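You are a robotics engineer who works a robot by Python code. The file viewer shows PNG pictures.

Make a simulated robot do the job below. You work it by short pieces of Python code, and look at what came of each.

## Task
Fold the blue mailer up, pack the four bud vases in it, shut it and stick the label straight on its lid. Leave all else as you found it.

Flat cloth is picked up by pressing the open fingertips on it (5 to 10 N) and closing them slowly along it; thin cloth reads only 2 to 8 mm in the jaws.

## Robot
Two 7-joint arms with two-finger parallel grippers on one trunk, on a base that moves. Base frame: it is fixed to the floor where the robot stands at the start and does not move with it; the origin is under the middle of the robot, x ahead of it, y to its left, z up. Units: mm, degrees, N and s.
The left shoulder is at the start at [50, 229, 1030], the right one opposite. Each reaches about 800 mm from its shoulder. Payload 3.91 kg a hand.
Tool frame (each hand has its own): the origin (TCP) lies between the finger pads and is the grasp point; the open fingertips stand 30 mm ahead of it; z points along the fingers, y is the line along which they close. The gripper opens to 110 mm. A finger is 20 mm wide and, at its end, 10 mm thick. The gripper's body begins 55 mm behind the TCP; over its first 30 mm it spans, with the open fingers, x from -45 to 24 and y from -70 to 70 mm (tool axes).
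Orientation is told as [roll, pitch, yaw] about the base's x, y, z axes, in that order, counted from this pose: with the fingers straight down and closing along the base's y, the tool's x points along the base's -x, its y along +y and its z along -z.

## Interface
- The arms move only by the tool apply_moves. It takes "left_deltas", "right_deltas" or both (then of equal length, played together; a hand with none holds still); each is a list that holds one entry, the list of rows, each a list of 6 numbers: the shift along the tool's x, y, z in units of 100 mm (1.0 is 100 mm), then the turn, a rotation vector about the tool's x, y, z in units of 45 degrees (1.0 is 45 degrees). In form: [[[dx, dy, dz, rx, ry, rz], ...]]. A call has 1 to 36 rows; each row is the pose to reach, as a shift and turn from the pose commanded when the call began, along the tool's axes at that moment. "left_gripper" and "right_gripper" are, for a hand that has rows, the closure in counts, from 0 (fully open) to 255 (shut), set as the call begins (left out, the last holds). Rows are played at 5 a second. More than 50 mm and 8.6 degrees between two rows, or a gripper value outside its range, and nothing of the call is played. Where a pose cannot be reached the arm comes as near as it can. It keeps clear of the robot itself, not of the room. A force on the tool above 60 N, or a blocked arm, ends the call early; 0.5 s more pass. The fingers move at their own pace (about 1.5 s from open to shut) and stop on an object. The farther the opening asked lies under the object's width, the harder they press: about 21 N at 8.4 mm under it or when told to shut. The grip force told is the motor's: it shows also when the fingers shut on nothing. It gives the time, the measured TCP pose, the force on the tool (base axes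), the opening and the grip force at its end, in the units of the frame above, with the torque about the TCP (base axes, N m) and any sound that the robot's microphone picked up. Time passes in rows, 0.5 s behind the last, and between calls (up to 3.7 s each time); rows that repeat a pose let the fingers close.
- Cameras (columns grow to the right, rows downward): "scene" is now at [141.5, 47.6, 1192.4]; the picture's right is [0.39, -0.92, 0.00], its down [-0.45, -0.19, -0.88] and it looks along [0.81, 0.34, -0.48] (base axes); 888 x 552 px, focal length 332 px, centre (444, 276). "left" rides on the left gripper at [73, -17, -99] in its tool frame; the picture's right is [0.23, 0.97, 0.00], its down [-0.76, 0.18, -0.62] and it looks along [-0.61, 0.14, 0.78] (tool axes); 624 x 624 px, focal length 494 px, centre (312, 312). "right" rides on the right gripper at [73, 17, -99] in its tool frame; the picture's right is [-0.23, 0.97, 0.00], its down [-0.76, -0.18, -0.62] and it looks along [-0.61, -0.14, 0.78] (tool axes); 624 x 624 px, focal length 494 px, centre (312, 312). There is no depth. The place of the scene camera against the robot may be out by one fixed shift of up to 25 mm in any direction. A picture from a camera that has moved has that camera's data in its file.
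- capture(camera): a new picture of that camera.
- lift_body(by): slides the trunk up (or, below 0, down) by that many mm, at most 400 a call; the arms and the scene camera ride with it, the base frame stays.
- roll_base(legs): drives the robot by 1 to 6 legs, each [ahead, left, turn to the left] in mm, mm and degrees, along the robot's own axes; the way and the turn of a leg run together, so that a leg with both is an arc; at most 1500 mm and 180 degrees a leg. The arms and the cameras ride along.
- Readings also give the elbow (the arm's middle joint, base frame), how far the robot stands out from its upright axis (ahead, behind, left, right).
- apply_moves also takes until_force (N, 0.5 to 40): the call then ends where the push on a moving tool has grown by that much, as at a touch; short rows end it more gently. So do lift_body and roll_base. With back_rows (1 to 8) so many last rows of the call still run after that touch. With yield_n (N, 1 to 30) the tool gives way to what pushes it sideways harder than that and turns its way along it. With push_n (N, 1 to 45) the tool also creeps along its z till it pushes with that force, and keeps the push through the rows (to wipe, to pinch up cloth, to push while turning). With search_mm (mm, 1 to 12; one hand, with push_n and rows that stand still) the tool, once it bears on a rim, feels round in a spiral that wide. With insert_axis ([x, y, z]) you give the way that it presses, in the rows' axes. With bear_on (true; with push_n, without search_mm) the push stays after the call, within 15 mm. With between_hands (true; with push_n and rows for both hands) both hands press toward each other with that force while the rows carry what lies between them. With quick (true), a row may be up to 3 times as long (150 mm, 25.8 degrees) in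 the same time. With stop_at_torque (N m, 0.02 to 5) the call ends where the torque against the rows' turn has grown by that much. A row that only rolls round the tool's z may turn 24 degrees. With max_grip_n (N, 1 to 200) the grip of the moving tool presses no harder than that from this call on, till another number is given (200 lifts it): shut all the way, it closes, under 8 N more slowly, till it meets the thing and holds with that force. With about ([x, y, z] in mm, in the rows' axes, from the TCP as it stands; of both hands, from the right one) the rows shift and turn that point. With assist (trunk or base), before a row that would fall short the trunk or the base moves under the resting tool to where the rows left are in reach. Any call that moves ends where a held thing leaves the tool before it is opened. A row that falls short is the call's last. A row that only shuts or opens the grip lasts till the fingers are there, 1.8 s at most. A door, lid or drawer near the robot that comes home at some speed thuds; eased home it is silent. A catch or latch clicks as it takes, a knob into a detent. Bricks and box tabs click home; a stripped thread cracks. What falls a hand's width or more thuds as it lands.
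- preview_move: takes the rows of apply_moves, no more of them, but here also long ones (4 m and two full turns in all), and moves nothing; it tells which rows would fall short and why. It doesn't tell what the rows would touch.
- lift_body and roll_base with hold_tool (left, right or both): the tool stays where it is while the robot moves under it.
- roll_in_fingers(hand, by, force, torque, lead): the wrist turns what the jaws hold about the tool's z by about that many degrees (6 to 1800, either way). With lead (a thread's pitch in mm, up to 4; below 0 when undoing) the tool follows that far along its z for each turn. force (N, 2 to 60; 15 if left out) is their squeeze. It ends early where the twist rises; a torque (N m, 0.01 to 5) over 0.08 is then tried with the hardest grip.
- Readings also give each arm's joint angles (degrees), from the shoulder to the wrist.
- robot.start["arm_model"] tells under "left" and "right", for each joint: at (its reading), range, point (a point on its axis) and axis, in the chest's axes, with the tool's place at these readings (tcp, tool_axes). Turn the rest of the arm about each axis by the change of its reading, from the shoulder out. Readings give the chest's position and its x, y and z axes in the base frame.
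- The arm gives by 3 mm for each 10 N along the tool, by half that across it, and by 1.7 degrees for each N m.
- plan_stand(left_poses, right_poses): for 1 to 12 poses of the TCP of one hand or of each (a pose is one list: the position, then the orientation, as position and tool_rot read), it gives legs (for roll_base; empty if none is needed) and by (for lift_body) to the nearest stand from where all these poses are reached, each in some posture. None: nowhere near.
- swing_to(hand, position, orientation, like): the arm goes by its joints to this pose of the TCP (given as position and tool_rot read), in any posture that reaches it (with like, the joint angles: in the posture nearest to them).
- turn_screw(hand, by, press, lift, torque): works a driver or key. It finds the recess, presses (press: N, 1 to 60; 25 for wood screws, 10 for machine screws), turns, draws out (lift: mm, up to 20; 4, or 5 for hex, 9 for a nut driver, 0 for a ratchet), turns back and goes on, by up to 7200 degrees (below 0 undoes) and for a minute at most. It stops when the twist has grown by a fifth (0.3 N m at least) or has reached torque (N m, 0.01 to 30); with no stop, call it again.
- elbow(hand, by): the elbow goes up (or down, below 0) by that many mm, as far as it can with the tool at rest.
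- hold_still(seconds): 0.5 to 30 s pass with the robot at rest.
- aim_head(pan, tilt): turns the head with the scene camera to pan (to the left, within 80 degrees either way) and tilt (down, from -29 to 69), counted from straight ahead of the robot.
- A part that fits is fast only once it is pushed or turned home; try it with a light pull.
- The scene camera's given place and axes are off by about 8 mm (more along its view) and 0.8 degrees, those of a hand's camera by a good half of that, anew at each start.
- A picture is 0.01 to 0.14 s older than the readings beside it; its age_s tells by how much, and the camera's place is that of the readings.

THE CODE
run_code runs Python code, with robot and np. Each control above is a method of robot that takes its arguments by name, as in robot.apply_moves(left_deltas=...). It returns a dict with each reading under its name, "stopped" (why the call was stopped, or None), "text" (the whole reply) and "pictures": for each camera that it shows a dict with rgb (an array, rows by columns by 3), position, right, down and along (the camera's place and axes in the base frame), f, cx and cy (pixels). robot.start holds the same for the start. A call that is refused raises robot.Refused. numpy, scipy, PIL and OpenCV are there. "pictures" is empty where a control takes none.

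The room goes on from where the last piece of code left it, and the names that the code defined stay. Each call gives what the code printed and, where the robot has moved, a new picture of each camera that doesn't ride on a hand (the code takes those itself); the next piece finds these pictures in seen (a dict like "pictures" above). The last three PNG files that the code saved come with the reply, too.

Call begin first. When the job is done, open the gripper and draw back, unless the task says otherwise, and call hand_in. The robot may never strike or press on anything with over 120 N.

Request:
begin()

```text
The code runs in /workdir/runs/start0.
clock: 0.0
left_position: [360.9, 396.6, 1010.3]
left_tool_rot: [0.0, 0.0, -0.1]
left_force: [-0.3, -0.7, 0.4]
left_ft_torque: [0.05, 0.02, 0.01]
left_opening: 110.3
left_grasp_force: 0.0
left_joint angles: [-5.8, 115.2, 20.7, 107.6, 118.2, -94.9, 24.8]
left_elbow: [82.6, 508.9, 1165.4]
right_position: [416.4, 17.0, 928.5]
right_tool_rot: [0.0, 0.0, 0.0]
right_force: [0.3, -0.4, 1.1]
right_ft_torque: [-0.03, 0.03, 0.03]
right_opening: 109.8
right_grasp_force: 0.0
right_joint angles: [88.2, 10.0, -71.9, 92.9, -90.9, 107.8, -97.6]
right_elbow: [359.0, -263.1, 1024.6]
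trunk travel left (down, up): [-250.0, 253.0]
robot x, y, heading: [-2.1, 0.9, 0.1]
stands out: [461.0, 295.0, 578.0, 324.0]
chest position: [-0.4, 0.2, 1029.8]
chest axes: [[1.0, 0.0, 0.0], [0.0, 1.0, 0.0], [0.0, 0.0, 1.0]]
head pan, tilt: [23.0, 28.9]
at 0 s; pictures: scene
```

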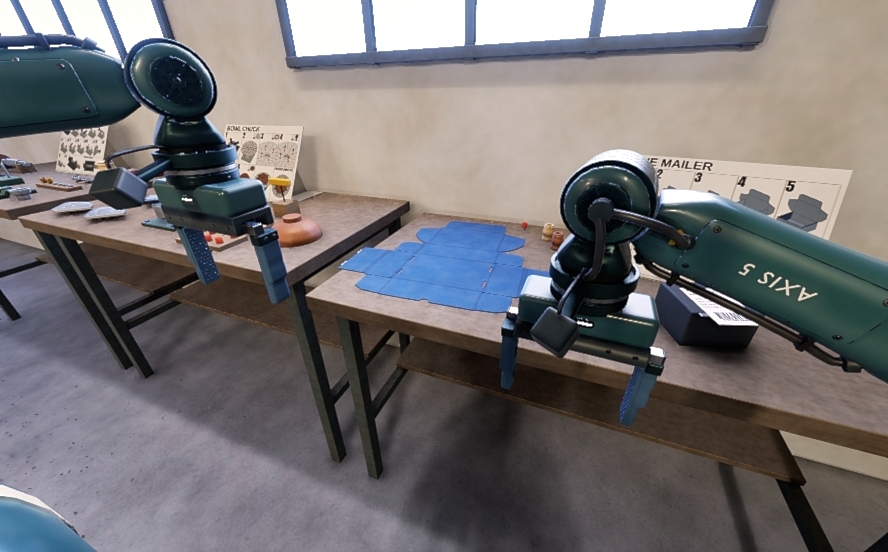

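```python
for k,v in robot.start.items():
    if k not in('pictures','text'): print(k, v)
print([m for m in dir(robot) if not m.startswith('_')])
from PIL import Image
for c in ['left','right']:
    r=robot.capture(camera=c)
    p=r['pictures'][c]
    print({k:v for k,v in p.items() if k!='rgb'})
    Image.fromarray(p['rgb']).save(c+'.png')
```

```text
stopped None
clock 0.0
left_position [360.9, 396.6, 1010.3]
left_tool_rot [0.0, 0.0, -0.1]
left_force [-0.3, -0.7, 0.4]
left_ft_torque [0.05, 0.02, 0.01]
left_opening 110.3
left_grasp_force 0.0
left_joint angles [-5.8, 115.2, 20.7, 107.6, 118.2, -94.9, 24.8]
left_elbow [82.6, 508.9, 1165.4]
right_position [416.4, 17.0, 928.5]
right_tool_rot [0.0, 0.0, 0.0]
right_force [0.3, -0.4, 1.1]
right_ft_torque [-0.03, 0.03, 0.03]
right_opening 109.8
right_grasp_force 0.0
right_joint angles [88.2, 10.0, -71.9, 92.9, -90.9, 107.8, -97.6]
right_elbow [359.0, -263.1, 1024.6]
trunk travel left (down, up) [-250.0, 253.0]
robot x, y, heading [-2.1, 0.9, 0.1]
stands out [461.0, 295.0, 578.0, 324.0]
chest position [-0.4, 0.2, 1029.8]
chest axes [[1.0, 0.0, 0.0], [0.0, 1.0, 0.0], [0.0, 0.0, 1.0]]
head pan, tilt [23.0, 28.9]
arm_model {'left': {'at': [-5.8, 115.16, 20.74, 107.6, 118.21, -94.93, 24.8], 'range': [[-66.0, 170.0], [-23.0, 147.0], [-147.0, 147.0], [2.0, 144.0], [-164.0, 164.0], [-115.0, 115.0], [-172.0, 172.0]], 'point': [[50.0, 164.6, 0.0], [50.0, 229.0, 0.0], [54.0, 313.2, 39.3], [82.6, 506.6, 135.6], [176.1, 482.9, 153.3], [360.6, 397.7, 170.8], [360.6, 397.7, 115.8]], 'axis': [[0.0, -1.0, 0.0], [0.9949, 0.0, -0.101], [-0.043, -0.9051, -0.423], [0.2668, 0.3976, -0.8779], [-0.9047, 0.4173, -0.086], [-0.4188, -0.9081, -0.0002], [-0.0001, -0.0001, 1.0]], 'slides': [False, False, False, False, False, False, False], 'tcp': [360.6, 397.8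, -19.2], 'tool_axes': [[-1.0, -0.0008, -0.0001], [-0.0008, 1.0, 0.0001], [0.0001, 0.0001, -1.0]]}, 'right': {'at': [88.23, 10.03, -71.94, 92.86, -90.92, 107.81, -97.6], 'range': [[-66.0, 170.0], [-23.0, 147.0], [-147.0, 147.0], [2.0, 144.0], [-164.0, 164.0], [-115.0, 115.0], [-172.0, 172.0]], 'point': [[50.0, -164.6, 0.0], [50.0, -229.0, 0.0], [141.5, -245.2, -2.8], [358.6, -264.3, -3.4], [390.5, -176.2, 25.7], [416.2, 16.3, 88.1], [416.2, 16.3, 33.1]], 'axis': [[0.0, -1.0, 0.0], [-0.031, 0.0, -0.9995], [0.9842, -0.1742, -0.0305], [-0.0246, -0.3054, 0.9519], [0.1258, 0.9437, 0.306], [-0.9912, 0.1321, 0.0], [0.0, 0.0001, -1.0]], 'slides': [False, False, False, False, False, False, False], 'tcp': [416.2, 16.3, -101.9], 'tool_axes': [[-1.0, -0.0001, 0.0], [-0.0001, 1.0, 0.0001], [0.0, 0.0001, -1.0]]}}
['Refused', 'start']
{'position': array([ 288.4,  381.3, 1107.6]), 'right': array([-0.23  ,  0.9732, -0.001 ]), 'down': array([0.7608, 0.1805, 0.6233]), 'along': array([ 0.6068,  0.1427, -0.782 ]), 'f': 494.2, 'cx': 312.0, 'cy': 312.0, 'age_s': 0.031}
{'position': array([ 343.2,   33.5, 1025.5]), 'right': array([2.255e-01, 9.743e-01, 2.000e-04]), 'down': array([ 0.7621, -0.1765,  0.6229]), 'along': array([ 0.6069, -0.1403, -0.7823]), 'f': 494.2, 'cx': 312.0, 'cy': 312.0, 'age_s': 0.042}
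at 0 s; pictures: left.png, right.png
```

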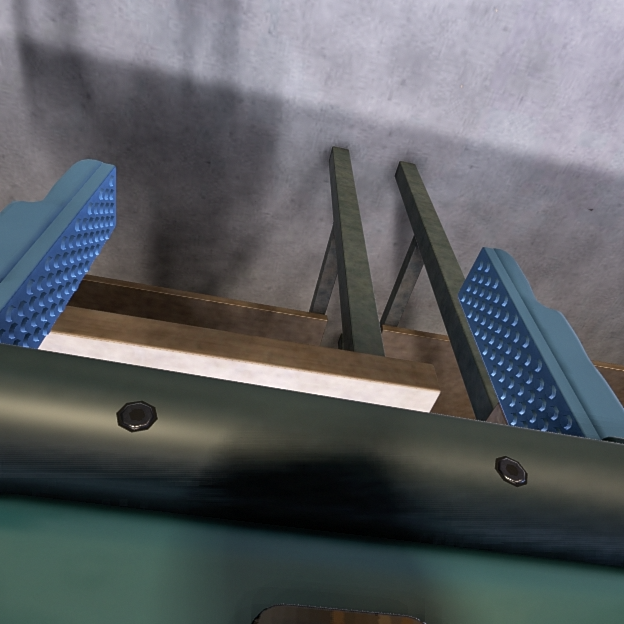

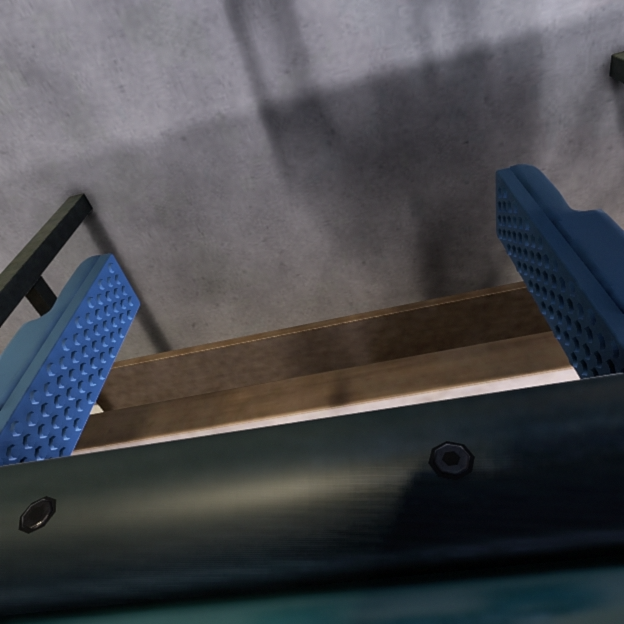

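```python
import os
src = r'''
import numpy as np, cv2
from PIL import Image, ImageDraw
from scipy.spatial.transform import Rotation as Rot
R0=np.diag([-1.,1,-1])
def rpy2R(rpy): return Rot.from_euler('xyz',rpy,degrees=True).as_matrix()@R0
def R2rpy(R): return Rot.from_matrix(R@R0.T).as_euler('xyz',degrees=True)
def unit(v):
    v=np.array(v,float); return v/np.linalg.norm(v)
def Rzy(z,y):
    z=unit(z); y=np.array(y,float); y=unit(y-z*(y@z)); return np.column_stack([np.cross(y,z),y,z])
def Rzx(z,x):
    z=unit(z); x=np.array(x,float); x=unit(x-z*(x@z)); return np.column_stack([x,np.cross(z,x),z])
def rot(axis,deg): return Rot.from_rotvec(unit(axis)*np.radians(deg)).as_matrix()
S={}
def upd(r):
    for k,v in r.items():
        if k not in ('pictures',): S[k]=v
    return r
def pose(h): return np.array(S[h+'_position'],float), rpy2R(S[h+'_tool_rot'])
def ray(p,u,v):
    d=np.array(p['along'])+np.array(p['right'])*(u-p['cx'])/p['f']+np.array(p['down'])*(v-p['cy'])/p['f']
    return np.array(p['position'],float), d/np.linalg.norm(d)
def onz(p,u,v,z):
    o,d=ray(p,u,v); return o+d*(z-o[2])/d[2]
def onplane(p,u,v,q,n):
    o,d=ray(p,u,v); n=np.array(n,float); return o+d*((np.array(q)-o)@n)/(d@n)
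def proj(p,X):
    X=np.array(X,float)-np.array(p['position']); z=X@np.array(p['along'])
    return np.stack([p['cx']+p['f']*(X@np.array(p['right']))/z, p['cy']+p['f']*(X@np.array(p['down']))/z],-1)
def tri(obs):
    A=np.zeros((3,3)); b=np.zeros(3); rs=[]
    for p,u,v in obs:
        o,d=ray(p,u,v); M=np.eye(3)-np.outer(d,d); A+=M; b+=M@o; rs.append((o,M))
    X=np.linalg.solve(A,b)
    return X,[round(float(np.linalg.norm(M@(X-o))),1) for o,M in rs]
def save(p,name,box=None,s=1,rot180=False):
    im=Image.fromarray(p['rgb'])
    if box: im=im.crop(box)
    if s!=1: im=im.resize((int(im.width*s),int(im.height*s)),Image.LANCZOS)
    if rot180: im=im.rotate(180)
    im.save(name if name.endswith('.png') else name+'.png')
def ortho(p,z,x0,x1,y0,y1,s=2,name=None,grid=50):
    # top view: up = +x, right = -y
    W=int((y1-y0)*s); H=int((x1-x0)*s)
    yy=y1-(np.arange(W)+.5)/s; xx=x1-(np.arange(H)+.5)/s
    X,Y=np.meshgrid(xx,yy,indexing='ij'); Pn=np.stack([X,Y,np.full_like(X,z)],-1)
    uv=proj(p,Pn).astype(np.float32)
    im=cv2.remap(p['rgb'],uv[...,0]-.5,uv[...,1]-.5,cv2.INTER_CUBIC)
    I=Image.fromarray(im)
    if grid:
        d=ImageDraw.Draw(I,'RGBA')
        for x in np.arange(np.ceil(x0/grid)*grid,x1,grid):
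            d.line([(0,(x1-x)*s),(W,(x1-x)*s)],fill=(255,255,0,70)); d.text((2,(x1-x)*s),str(int(x)),fill=(255,255,0,255))
        for y in np.arange(np.ceil(y0/grid)*grid,y1,grid):
            d.line([((y1-y)*s,0),((y1-y)*s,H)],fill=(255,255,0,70)); d.text(((y1-y)*s+2,2),str(int(y)),fill=(255,255,0,255))
    if name: I.save(name+'.png')
    return I
'''
open('lib.py','w').write(src); exec(src)
upd(robot.start)
np.set_printoptions(precision=1,suppress=True)
def show(r,hs=('left','right')):
    print('t',r.get('clock'),'stopped:',r.get('stopped'))
    for h in hs:
        print(' ',h,r[h+'_position'],r[h+'_tool_rot'],'F',r[h+'_force'],'open',r[h+'_opening'],r[h+'_grasp_force'],'q',r[h+'_joint angles'])
def cap(c):
    r=robot.capture(camera=c); return r['pictures'][c]
r=upd(robot.swing_to(hand='right',position=[330,-380,1020],orientation=[0,0,0]))
print(r['text'])
r=upd(robot.aim_head(pan=0,tilt=25)); print(r['text'])
```

```text
clock: 2.8
left_position: [360.9, 396.5, 1010.2]
left_tool_rot: [0.0, 0.0, -0.1]
left_force: [-0.5, 0.6, 0.0]
left_ft_torque: [0.01, 0.03, -0.03]
left_opening: 110.3
left_grasp_force: 0.0
left_joint angles: [-5.9, 115.0, 20.7, 107.7, 118.1, -94.9, 24.9]
left_elbow: [82.6, 508.9, 1165.4]
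right_position: [329.2, -379.4, 1019.7]
right_tool_rot: [-0.1, -0.1, 0.1]
right_force: [0.5, -0.3, 0.2]
right_ft_torque: [0.05, -0.02, 0.02]
right_opening: 109.8
right_grasp_force: 0.2
right_joint angles: [135.7, 80.1, -104.4, 114.5, -69.3, 114.3, -142.4]
right_elbow: [105.5, -529.3, 1078.8]
trunk travel left (down, up): [-250.0, 253.0]
robot x, y, heading: [-2.1, 0.9, 0.1]
stands out: [406.0, 295.0, 578.0, 594.0]
chest position: [-0.5, 0.1, 1031.6]
chest axes: [[1.0, 0.0, 0.0], [0.0, 1.0, 0.0], [0.0, 0.0, 1.0]]
head pan, tilt: [23.0, 28.9]
clock: 4.1
left_position: [360.9, 396.6, 1010.3]
left_tool_rot: [0.0, 0.0, -0.1]
left_force: [-0.3, -0.2, -0.2]
left_ft_torque: [0.0, -0.02, 0.01]
left_opening: 110.3
left_grasp_force: 0.1
left_joint angles: [-5.9, 115.0, 20.8, 107.7, 118.1, -94.9, 24.9]
left_elbow: [82.6, 508.9, 1165.4]
right_position: [329.7, -379.4, 1019.8]
right_tool_rot: [-0.2, -0.1, 0.0]
right_force: [1.3, -0.2, 0.1]
right_ft_torque: [0.0, 0.03, 0.0]
right_opening: 109.8
right_grasp_force: 0.0
right_joint angles: [135.7, 80.0, -104.4, 114.4, -69.4, 114.3, -142.3]
right_elbow: [107.7, -530.3, 1080.6]
trunk travel left (down, up): [-250.0, 253.0]
robot x, y, heading: [-2.1, 0.9, 0.1]
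stands out: [406.0, 295.0, 578.0, 594.0]
chest position: [-0.5, 0.1, 1031.6]
chest axes: [[1.0, 0.0, 0.0], [0.0, 1.0, 0.0], [0.0, 0.0, 1.0]]
head pan, tilt: [0.1, 25.1]
at 4 s; pictures: scene
```

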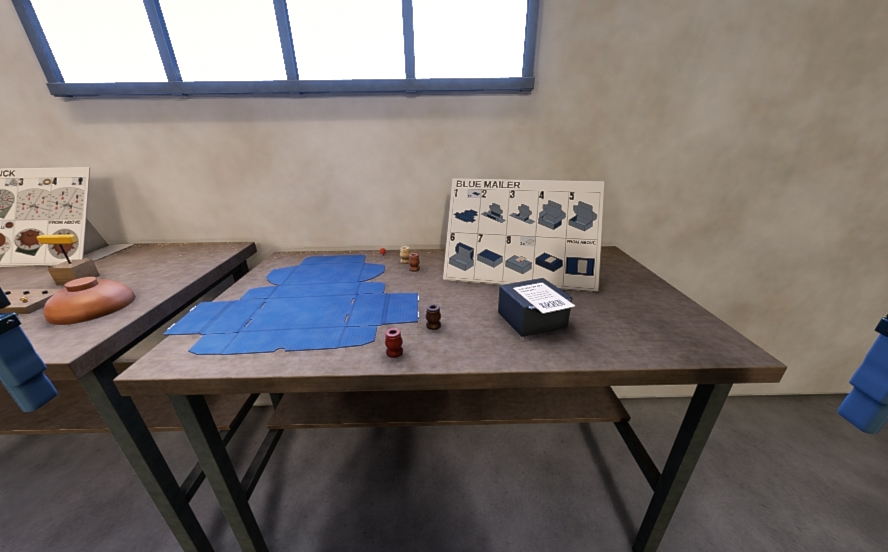

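```python
s1=seen['scene']; print({k:v for k,v in s1.items() if k!='rgb'})
save(s1,'a',(430,170,620,300),6)
save(s1,'b',(140,230,480,380),4)
s0=robot.start['pictures']['scene']
print(tri([(s0,306,295),(s1,115,380)]))
print(tri([(s0,524,226),(s1,383,252)]))
```

```text
{'position': array([ 153.5,    0.2, 1201.8]), 'right': array([ 0., -1.,  0.]), 'down': array([-0.4, -0. , -0.9]), 'along': array([ 0.9,  0. , -0.4]), 'f': 332.2, 'cx': 444.0, 'cy': 276.0, 'age_s': 0.033}
(array([626. , 607.2, 771. ]), [2.2, 2.2])
(array([1227.3,  213.3,  793.5]), [3.2, 3.2])
at 4 s; pictures: a.png, b.png
```

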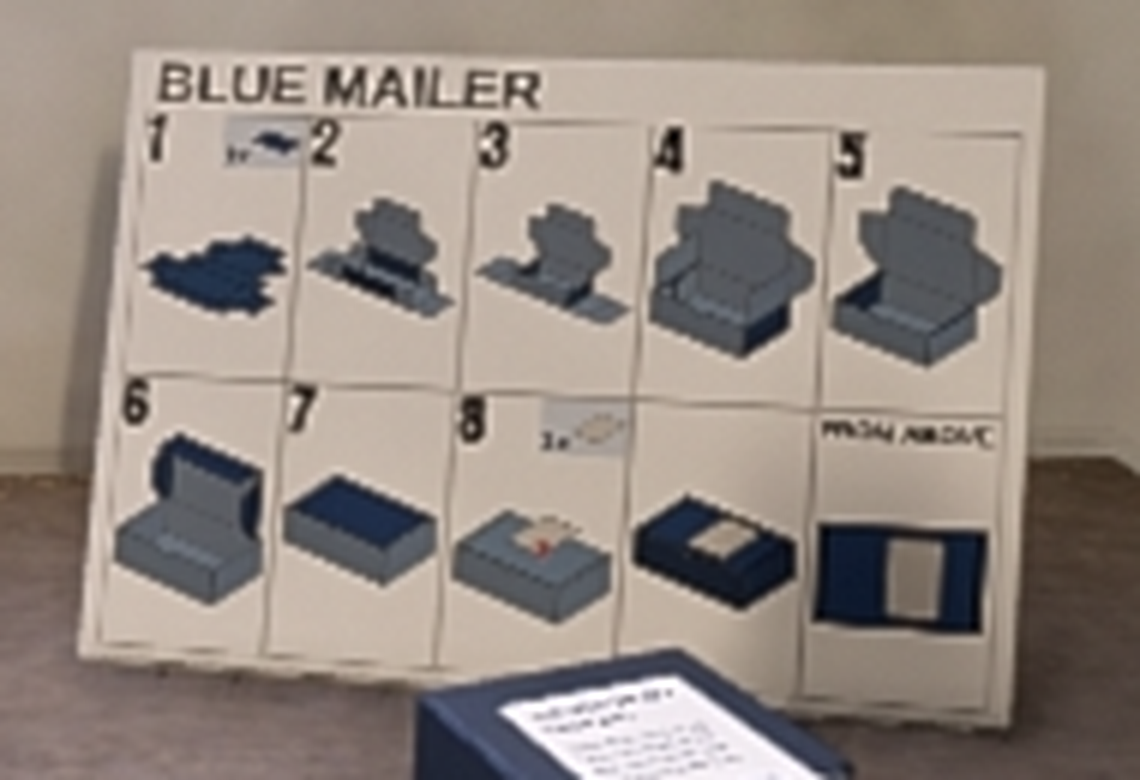

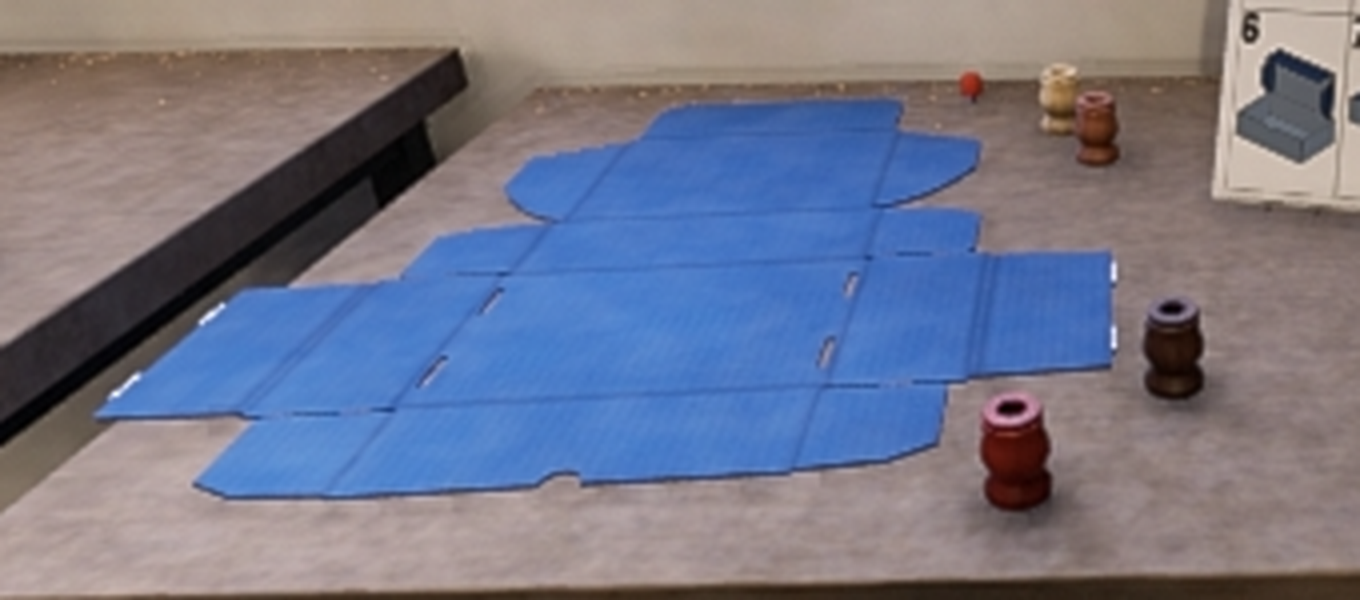

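```python
ortho(s1,780,550,1350,-800,750,s=0.9,name='a',grid=100)
for uv in [(115,380),(786,367),(615,247),(273,252),(443,281),(599,291),(394,357),(433,328),(414,271),(405,263),(383,256),(520,335)]:
    print(uv,onz(s1,*uv,780))
```

```text
(115, 380) [613.4 591.2 780. ]
(786, 367) [ 649.7 -645.2  780. ]
(615, 247) [1306.6 -627.5  780. ]
(273, 252) [1253.7  607.   780. ]
(443, 281) [1020.     4.2  780. ]
(599, 291) [ 958.2 -422.   780. ]
(394, 357) [678.   99.3 780. ]
(433, 328) [779.   25.7 780. ]
(414, 271) [1090.5   94.2  780. ]
(405, 263) [1154.2  128.9  780. ]
(383, 256) [1215.9  211.2  780. ]
(520, 335) [ 752.4 -164.   780. ]
at 4 s; pictures: a.png
```

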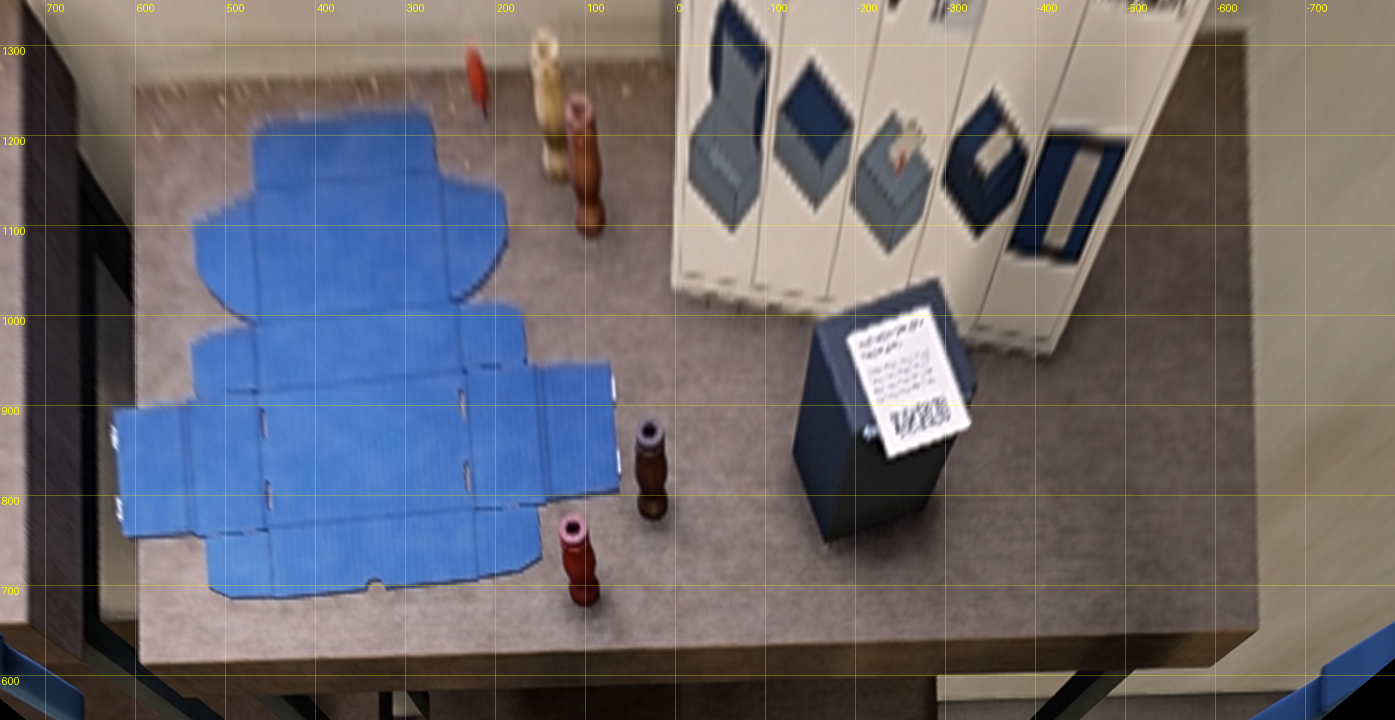

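```python
r=upd(robot.roll_base(legs=[[180,0,0]])); print(r['text'])
CAM={'left':dict(p=np.array([73,-17,-99.]),r=unit([.23,.9732,0]),d=unit([-.7608,.1805,-.6233]),a=unit([-.6068,.1427,.782])),
     'right':dict(p=np.array([73,17,-99.]),r=unit([-.2255,.9743,0]),d=unit([-.7621,-.1765,-.6229]),a=unit([-.6069,-.1403,.7823]))}
R=Rzx([1,0,0.25],[0,0,1]); print(R2rpy(R))
campos=np.array([590,-230,1120]); p=campos-R@CAM['right']['p']; print(p, R@CAM['right']['a'])
print(robot.plan_stand(right_poses=[list(map(float,p))+list(map(float,R2rpy(R)))]))
```

```text
clock: 5.8
left_position: [538.6, 398.2, 1011.2]
left_tool_rot: [0.0, 0.0, -0.1]
left_force: [-0.5, 0.4, 0.6]
left_ft_torque: [0.04, 0.05, 0.0]
left_opening: 110.3
left_grasp_force: 0.1
left_joint angles: [-5.9, 115.0, 20.8, 107.7, 118.1, -94.9, 24.9]
left_elbow: [261.5, 506.7, 1166.5]
right_position: [507.8, -379.8, 1019.7]
right_tool_rot: [-0.2, -0.1, 0.0]
right_force: [0.7, -0.8, -0.1]
right_ft_torque: [0.0, 0.01, -0.03]
right_opening: 109.8
right_grasp_force: 0.1
right_joint angles: [135.7, 80.0, -104.4, 114.4, -69.4, 114.3, -142.3]
right_elbow: [281.2, -532.4, 1079.3]
trunk travel left (down, up): [-251.0, 252.0]
robot x, y, heading: [178.6, 0.3, -0.0]
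stands out: [406.0, 295.0, 578.0, 594.0]
chest position: [178.0, 0.2, 1030.8]
chest axes: [[1.0, 0.0, -0.0002], [0.0, 1.0, 0.0], [0.0002, 0.0, 1.0]]
head pan, tilt: [0.1, 25.1]
[180.  76.   0.]
[ 703.7 -213.  1073.2] [ 0.9  0.1 -0.4]
{'stopped': None, 'text': 'legs: []\nby: 0.0', 'legs': [], 'by': 0.0, 'pictures': {}}
at 6 s; pictures: scene
```

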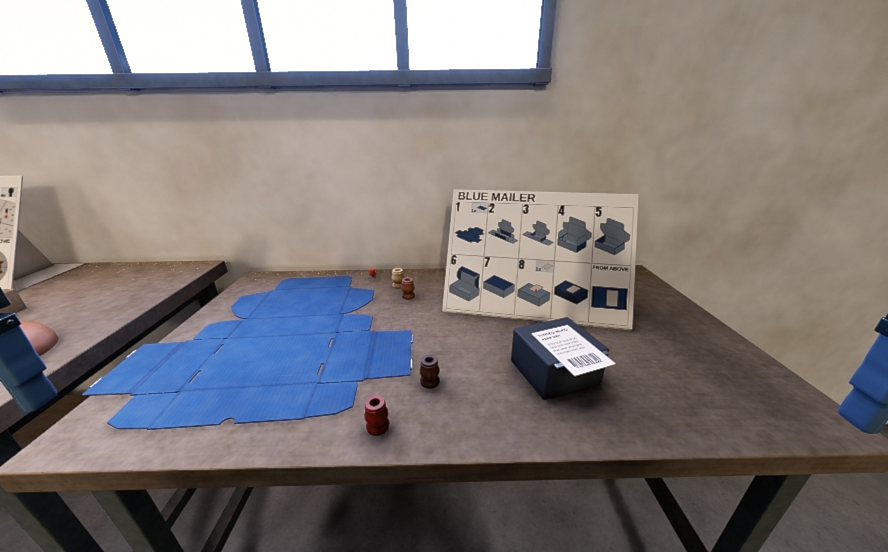

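```python
s2=seen['scene']
for a,b in [((443,281),(443,311)),((599,291),(632,329)),((452,179),(453,189)),((604,181),(638,195)),((165,334),(83,395)),((419,321),(411,375)),((615,247),(643,266))]:
    print(tri([(s1,*a),(s2,*b)]))
R=Rzx([1,0,0.0],[0,0,1])
campos=np.array([700,-190,1130]); p=campos-R@CAM['right']['p']; print(p, R@CAM['right']['a'])
def L(x): return [float(v) for v in x]
def swing(h,p,R,like=None):
    kw=dict(hand=h,position=L(p),orientation=L(R2rpy(R)))
    if like is not None: kw['like']=L(like)
    r=upd(robot.swing_to(**kw)); show(r,[h]); return r
R=rot([0,0,1],-12)@R
r=swing('right',p,R)
c1=cap('right'); save(c1,'a',s=2)
```

```text
(array([1070. ,    4.1,  755.7]), [0.4, 0.4])
(array([ 945.3, -414.4,  785.9]), [1.2, 1.2])
(array([1281.3,  -24.3, 1026.8]), [0.4, 0.4])
(array([1080.3, -432.6, 1051.8]), [1.2, 1.2])
(array([748.9, 603.6, 785.2]), [0.9, 0.9])
(array([794.4,  58.9, 788.7]), [1.0, 1.0])
(array([1260.4, -603.4,  798.6]), [1.9, 1.9])
[ 799. -173. 1057.] [ 0.8  0.1 -0.6]
code6:12: UserWarning: Gimbal lock detected. Setting third angle to zero since it is not possible to uniquely determine all angles.
  r=swing('right',p,R)
t 10.6 stopped: None
  right [800.3, -172.6, 1056.4] [-141.8, 89.9, 26.3] F [0.4, -0.1, -0.8] open 109.8 0.1 q [116.9, 33.2, -119.3, 106.4, 13.9, -77.0, -70.8]
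at 11 s; pictures: scene, a.png
```

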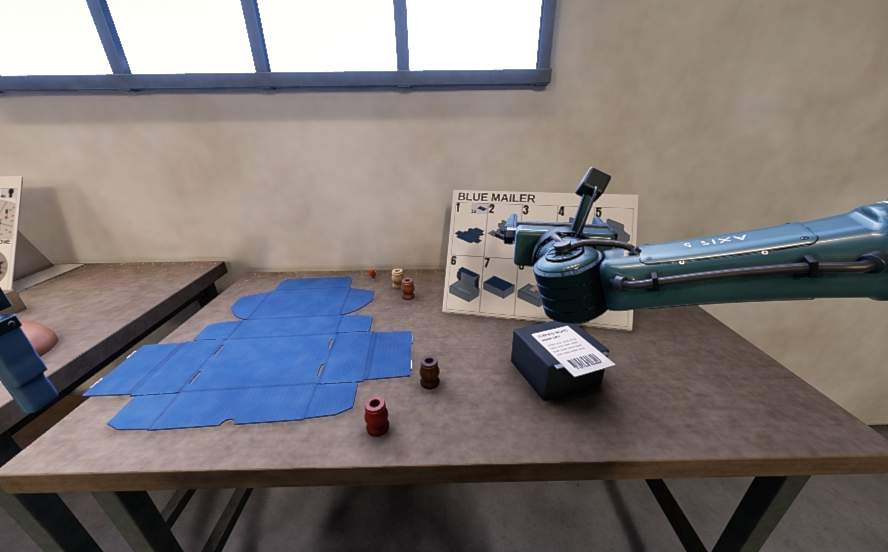

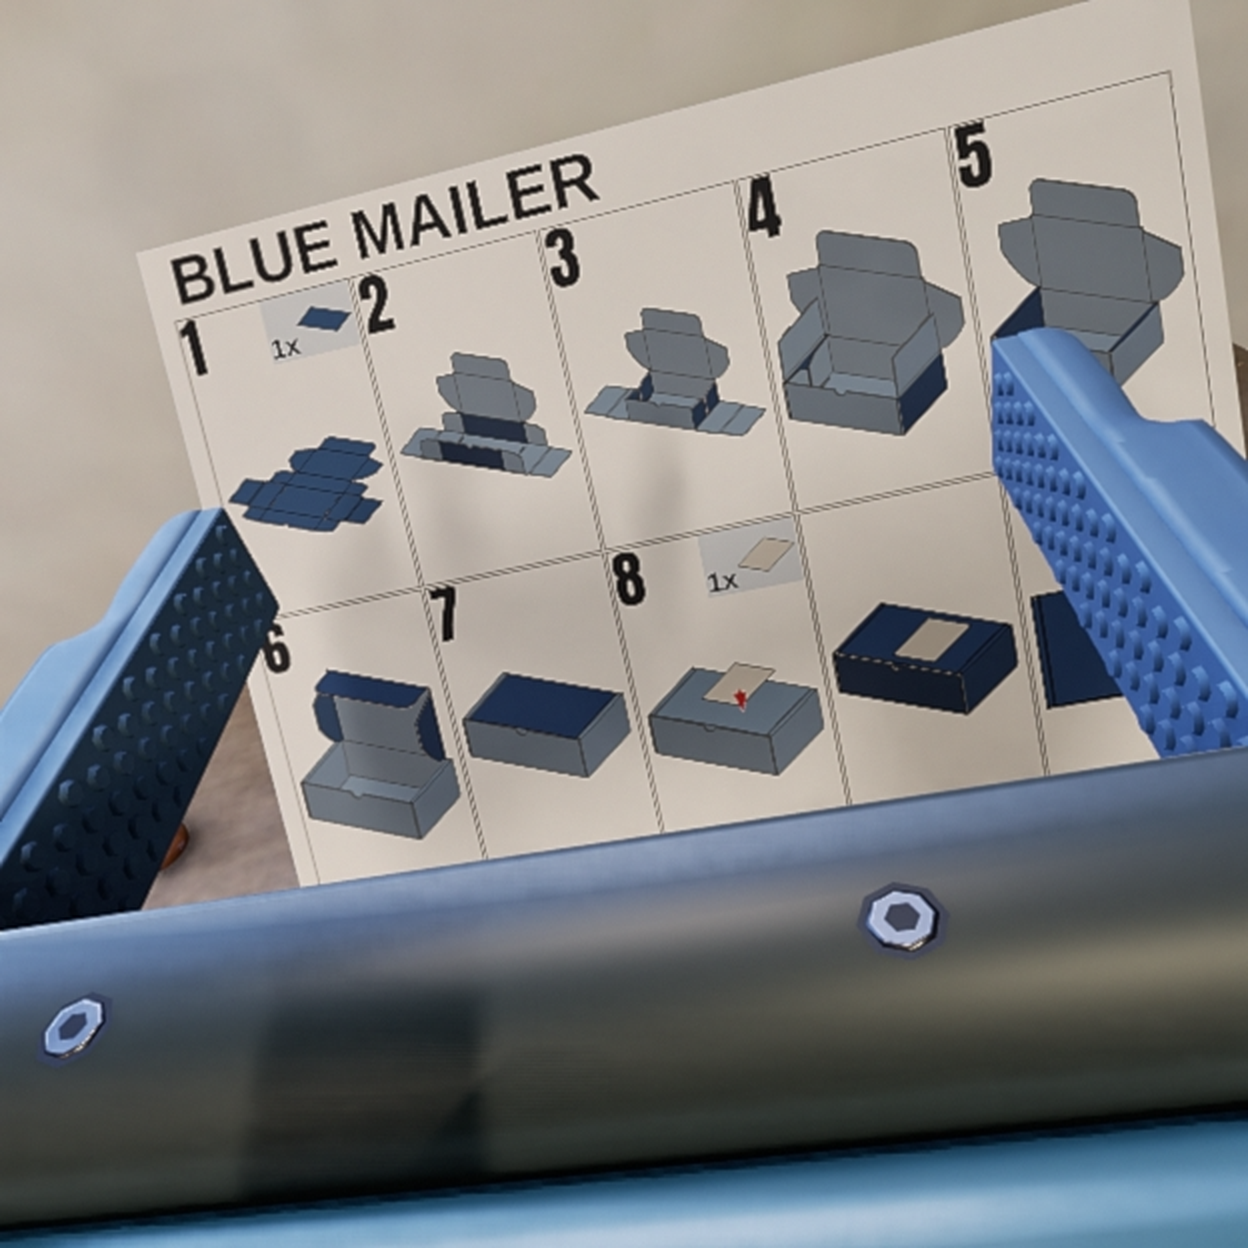

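```python
import warnings; warnings.filterwarnings('ignore')
from scipy.spatial.transform import Slerp
CMD={}
def sync(h=None):
    for k in ([h] if h else ['left','right']): CMD[k]=pose(k)
sync()
def interp(A,B,n):
    (p0,Ra),(p1,Rb)=A,B
    rv=Rot.from_matrix(Ra.T@Rb).as_rotvec()
    return [(p0+(p1-p0)*t, Ra@Rot.from_rotvec(rv*t).as_matrix()) for t in np.arange(1,n+1)/n]
def nsteps(A,B,mm,deg):
    return max(1,int(np.ceil(np.linalg.norm(B[0]-A[0])/mm-1e-6)),int(np.ceil(np.degrees(Rot.from_matrix(A[1].T@B[1]).magnitude())/deg-1e-6)))
def rows(base,ps):
    p0,Ra=base
    return [L(np.r_[Ra.T@(p-p0)/100, np.degrees(Rot.from_matrix(Ra.T@R).as_rotvec())/45]) for p,R in ps]
def fixp(h,W,cur):
    out=[]
    for w in W:
        if isinstance(w,tuple): cur=(np.array(w[0],float),w[1])
        else: cur=(np.array(w,float),cur[1])
        out.append(cur)
    return out
def go(left=None,right=None,mm=30,deg=7,gl=None,gr=None,hold=0,quiet=False,**kw):
    """left/right: list of waypoints (pos or (pos,R)); same count if both"""
    W={h:w for h,w in (('left',left),('right',right)) if w is not None}
    W={h:fixp(h,w,CMD[h]) for h,w in W.items()}
    n=len(next(iter(W.values()))); P={h:[] for h in W}; cur={h:CMD[h] for h in W}
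    for i in range(n):
        k=max(nsteps(cur[h],W[h][i],mm,deg) for h in W)
        for h in W: P[h]+=interp(cur[h],W[h][i],k); cur[h]=W[h][i]
    for h in W: P[h]+=[P[h][-1]]*hold
    N=len(next(iter(P.values()))); i=0
    while i<N:
        j=min(N,i+36)
        # keep the turn in one call under 170 deg
        while any(np.degrees(Rot.from_matrix(CMD[h][1].T@P[h][k][1]).magnitude())>165 for h in W for k in range(i,j)): j-=1
        a=dict(kw)
        for h in W: a[h+'_deltas']=[rows(CMD[h],P[h][i:j])]
        if gl is not None and 'left' in W: a['left_gripper']=int(gl)
        if gr is not None and 'right' in W: a['right_gripper']=int(gr)
        r=upd(robot.apply_moves(**a))
        for h in W: CMD[h]=P[h][j-1]
        if r['stopped']:
            for h in W: sync(h)
            break
        i=j
    if not quiet: show(r,list(W))
    extra=[l for l in r['text'].split('\n') if not any(l.startswith(s) for s in ('clock','left_','right_','trunk travel','robot x','stands out','chest','head pan'))]
    if extra: print('  >>',extra)
    for h in W:
        e=np.linalg.norm(pose(h)[0]-CMD[h][0]); ea=np.degrees(Rot.from_matrix(pose(h)[1].T@CMD[h][1]).magnitude())
        if e>3 or ea>2: print('  !! err',h,pose(h)[0]-CMD[h][0],round(ea,1))
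    return r
_swing=swing
def swing(h,p,R,like=None):
    r=_swing(h,p,R,like); CMD[h]=(np.array(p,float),R); return r
def rectcard(c,name,u0,u1,v0,v1,s=3):
    O=np.array([1010,2,786.]); U=unit(np.array([945,-415,786.])-O); V=unit([125,-20,270]); V=unit(V-U*(V@U))
    uu,vv=np.meshgrid(np.arange(u0,u1,1/s),np.arange(v1,v0,-1/s))
    uv=proj(c,O+uu[...,None]*U+vv[...,None]*V).astype(np.float32)
    Image.fromarray(cv2.remap(c['rgb'],uv[...,0],uv[...,1],cv2.INTER_CUBIC)).save(name+'.png')
R=rot([0,0,1],-15)@Rzx([1,0,0.15],[0,0,1])
r=go(right=[(np.array([930,-190,1030.]),R)]); print(r['text'])
c2=cap('right'); save(c2,'a',(0,0,624,460),s=2)
r=go(right=[[915,-330,1030.]])
c3=cap('right'); save(c3,'b',(0,0,624,460),s=2)
```

```text
t 12.1 stopped: None
  right [931.0, -190.8, 1030.1] [179.6, 81.5, -15.5] F [-0.3, 0.4, 0.1] open 109.8 0.1 q [103.4, 19.6, -120.9, 68.0, 1.7, -61.8, -63.5]
  >> ["right joints allow a turn about the tool's z of: [320.0, -120.0]"]
clock: 12.1
left_position: [538.6, 398.2, 1010.5]
left_tool_rot: [0.0, 0.0, -0.1]
left_force: [-0.9, 0.0, 0.2]
left_ft_torque: [-0.03, -0.04, 0.0]
left_opening: 110.3
left_grasp_force: 0.1
left_joint angles: [-5.9, 115.0, 20.7, 107.8, 118.0, -94.8, 24.9]
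left_elbow: [262.9, 507.3, 1166.7]
right_position: [931.0, -190.8, 1030.1]
right_tool_rot: [179.6, 81.5, -15.5]
right_force: [-0.3, 0.4, 0.1]
right_ft_torque: [-0.02, -0.03, -0.05]
right_opening: 109.8
right_grasp_force: 0.1
right_joint angles: [103.4, 19.6, -120.9, 68.0, 1.7, -61.8, -63.5]
right_elbow: [521.1, -317.1, 1090.9]
right joints allow a turn about the tool's z of: [320.0, -120.0]
trunk travel left (down, up): [-251.0, 252.0]
robot x, y, heading: [180.1, -2.9, -0.0]
stands out: [798.0, 295.0, 578.0, 391.0]
chest position: [177.9, -0.1, 1032.0]
chest axes: [[1.0, 0.0, 0.0002], [0.0, 1.0, 0.0], [-0.0002, 0.0, 1.0]]
head pan, tilt: [0.1, 25.1]
t 13.6 stopped: None
  right [914.4, -331.2, 1030.7] [179.5, 81.6, -15.5] F [-0.1, -0.7, 0.0] open 109.8 0.1 q [105.6, 38.9, -121.7, 75.1, -8.3, -51.4, -59.9]
  >> ["right joints allow a turn about the tool's z of: [360.0, -130.0]"]
at 14 s; pictures: scene, a.png, b.png
```

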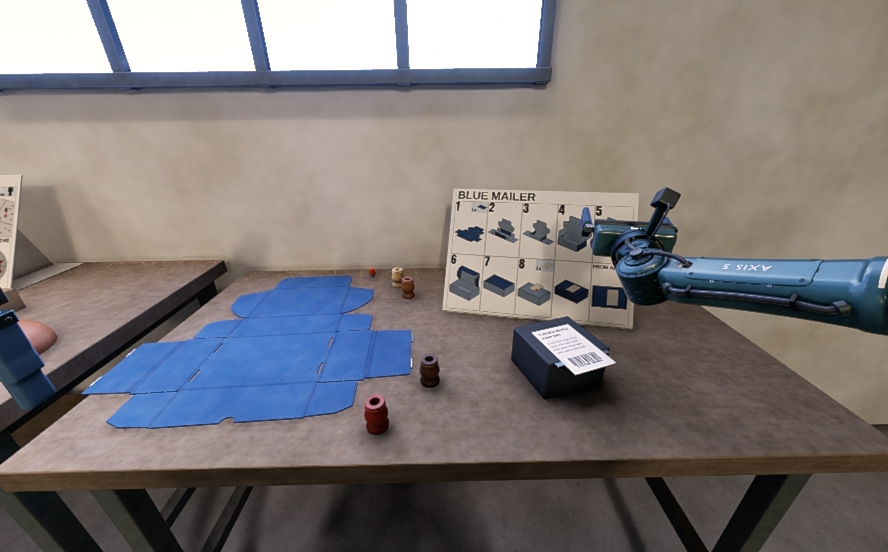

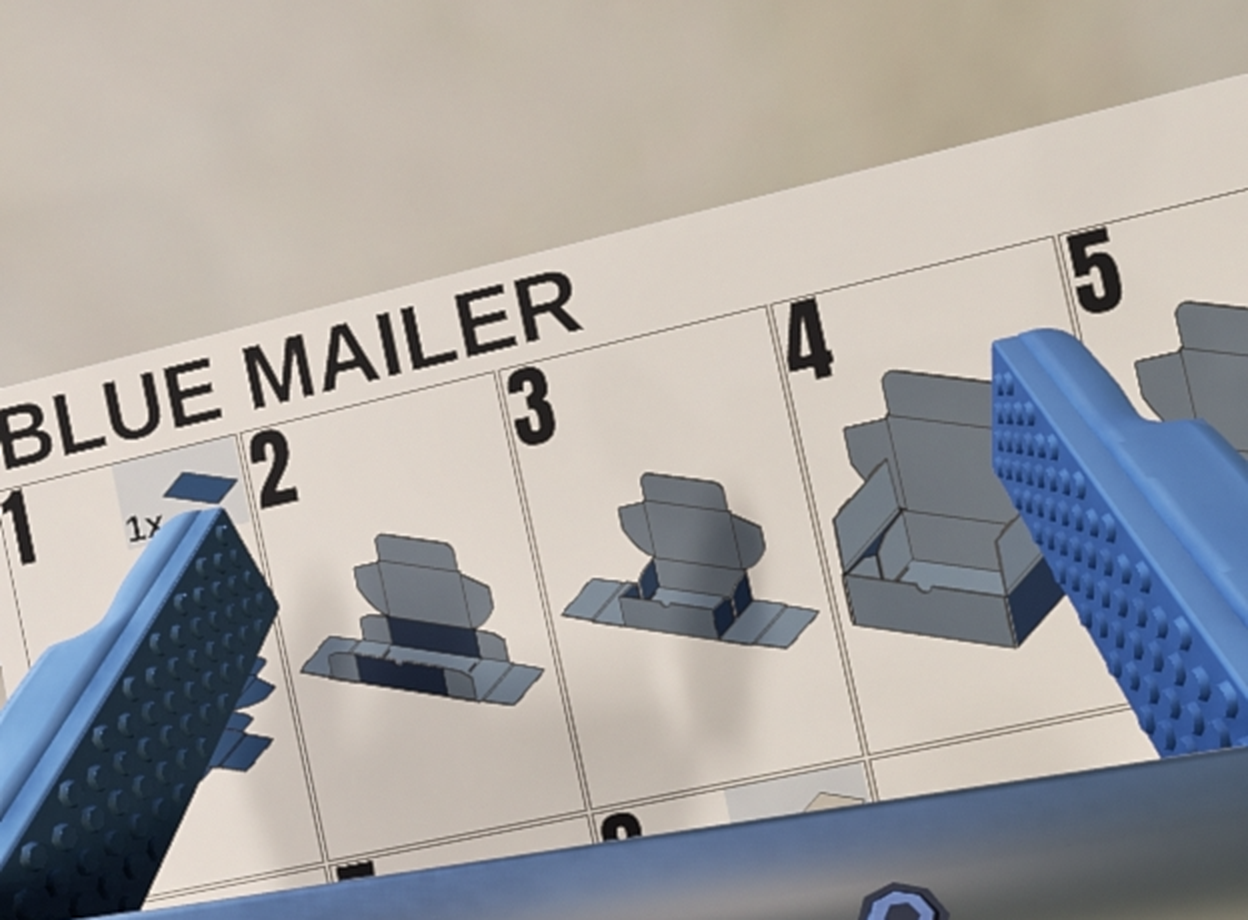

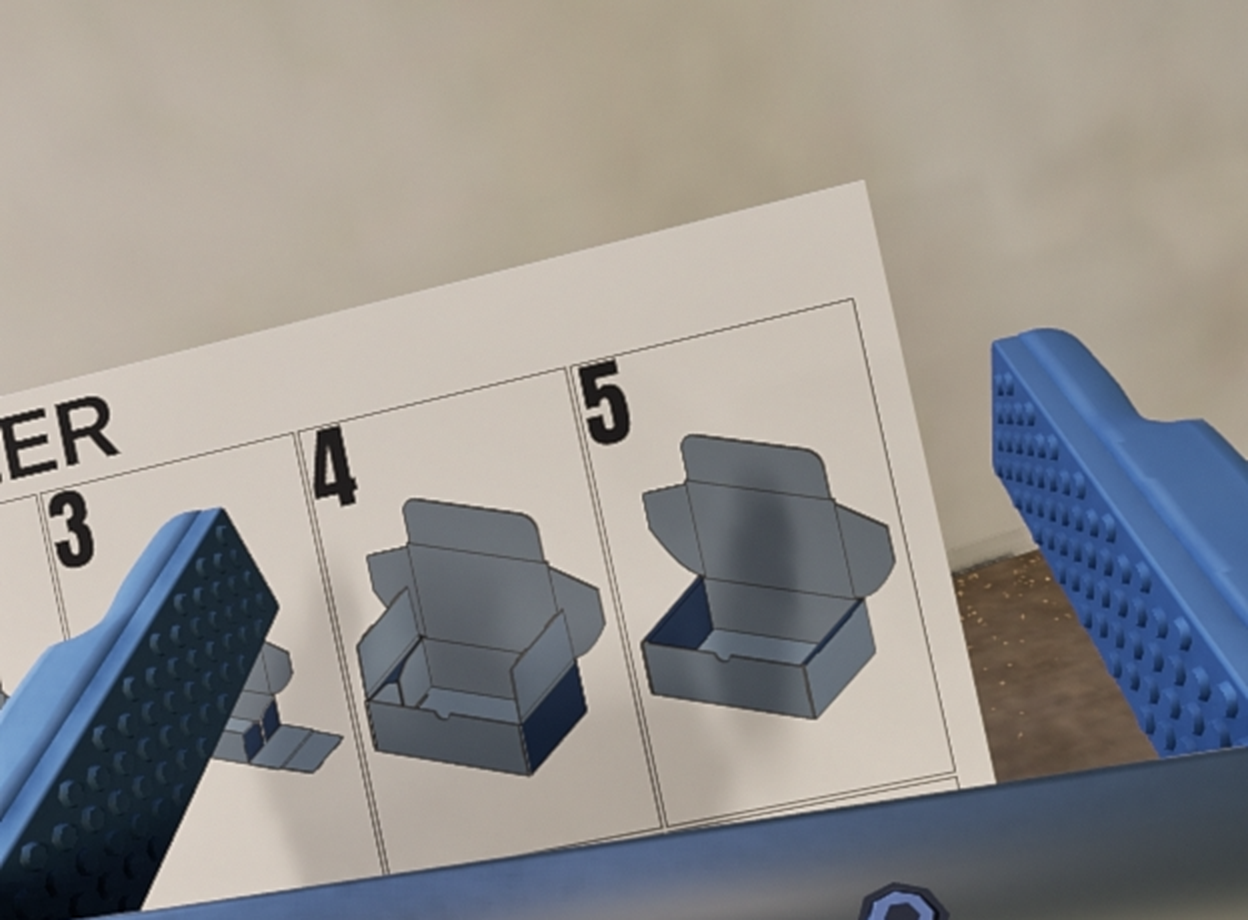

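```python
R=rot([0,0,1],-15)@Rzx([1,0,-0.12],[0,0,1])
r=go(right=[(np.array([880,-320,980.]),R)])
c4=cap('right'); save(c4,'a',(0,0,624,460),s=2)
R=rot([0,0,1],5)@Rzx([1,0,-1],[0,0,1])
r=go(right=[(np.array([740,-200,1030.]),R)])
c5=cap('right'); save(c5,'b',(0,0,624,460),s=2)
```

```text
t 14.6 stopped: None
  right [879.9, -322.6, 979.6] [-0.5, 83.2, 164.5] F [-0.3, 0.4, 0.5] open 109.8 0.0 q [108.7, 43.1, -123.4, 86.6, 9.2, -51.8, -71.2]
  >> ["right joints allow a turn about the tool's z of: [360.0, -120.0]"]
t 16.3 stopped: None
  right [739.6, -200.0, 1030.3] [0.1, 45.0, -175.2] F [-0.2, -0.6, -0.1] open 109.8 0.0 q [131.6, 45.3, -118.5, 105.7, 80.0, -58.2, -120.3]
  >> ["right joints allow a turn about the tool's z of: [300.0, -50.0]"]
at 16 s; pictures: scene, a.png, b.png
```

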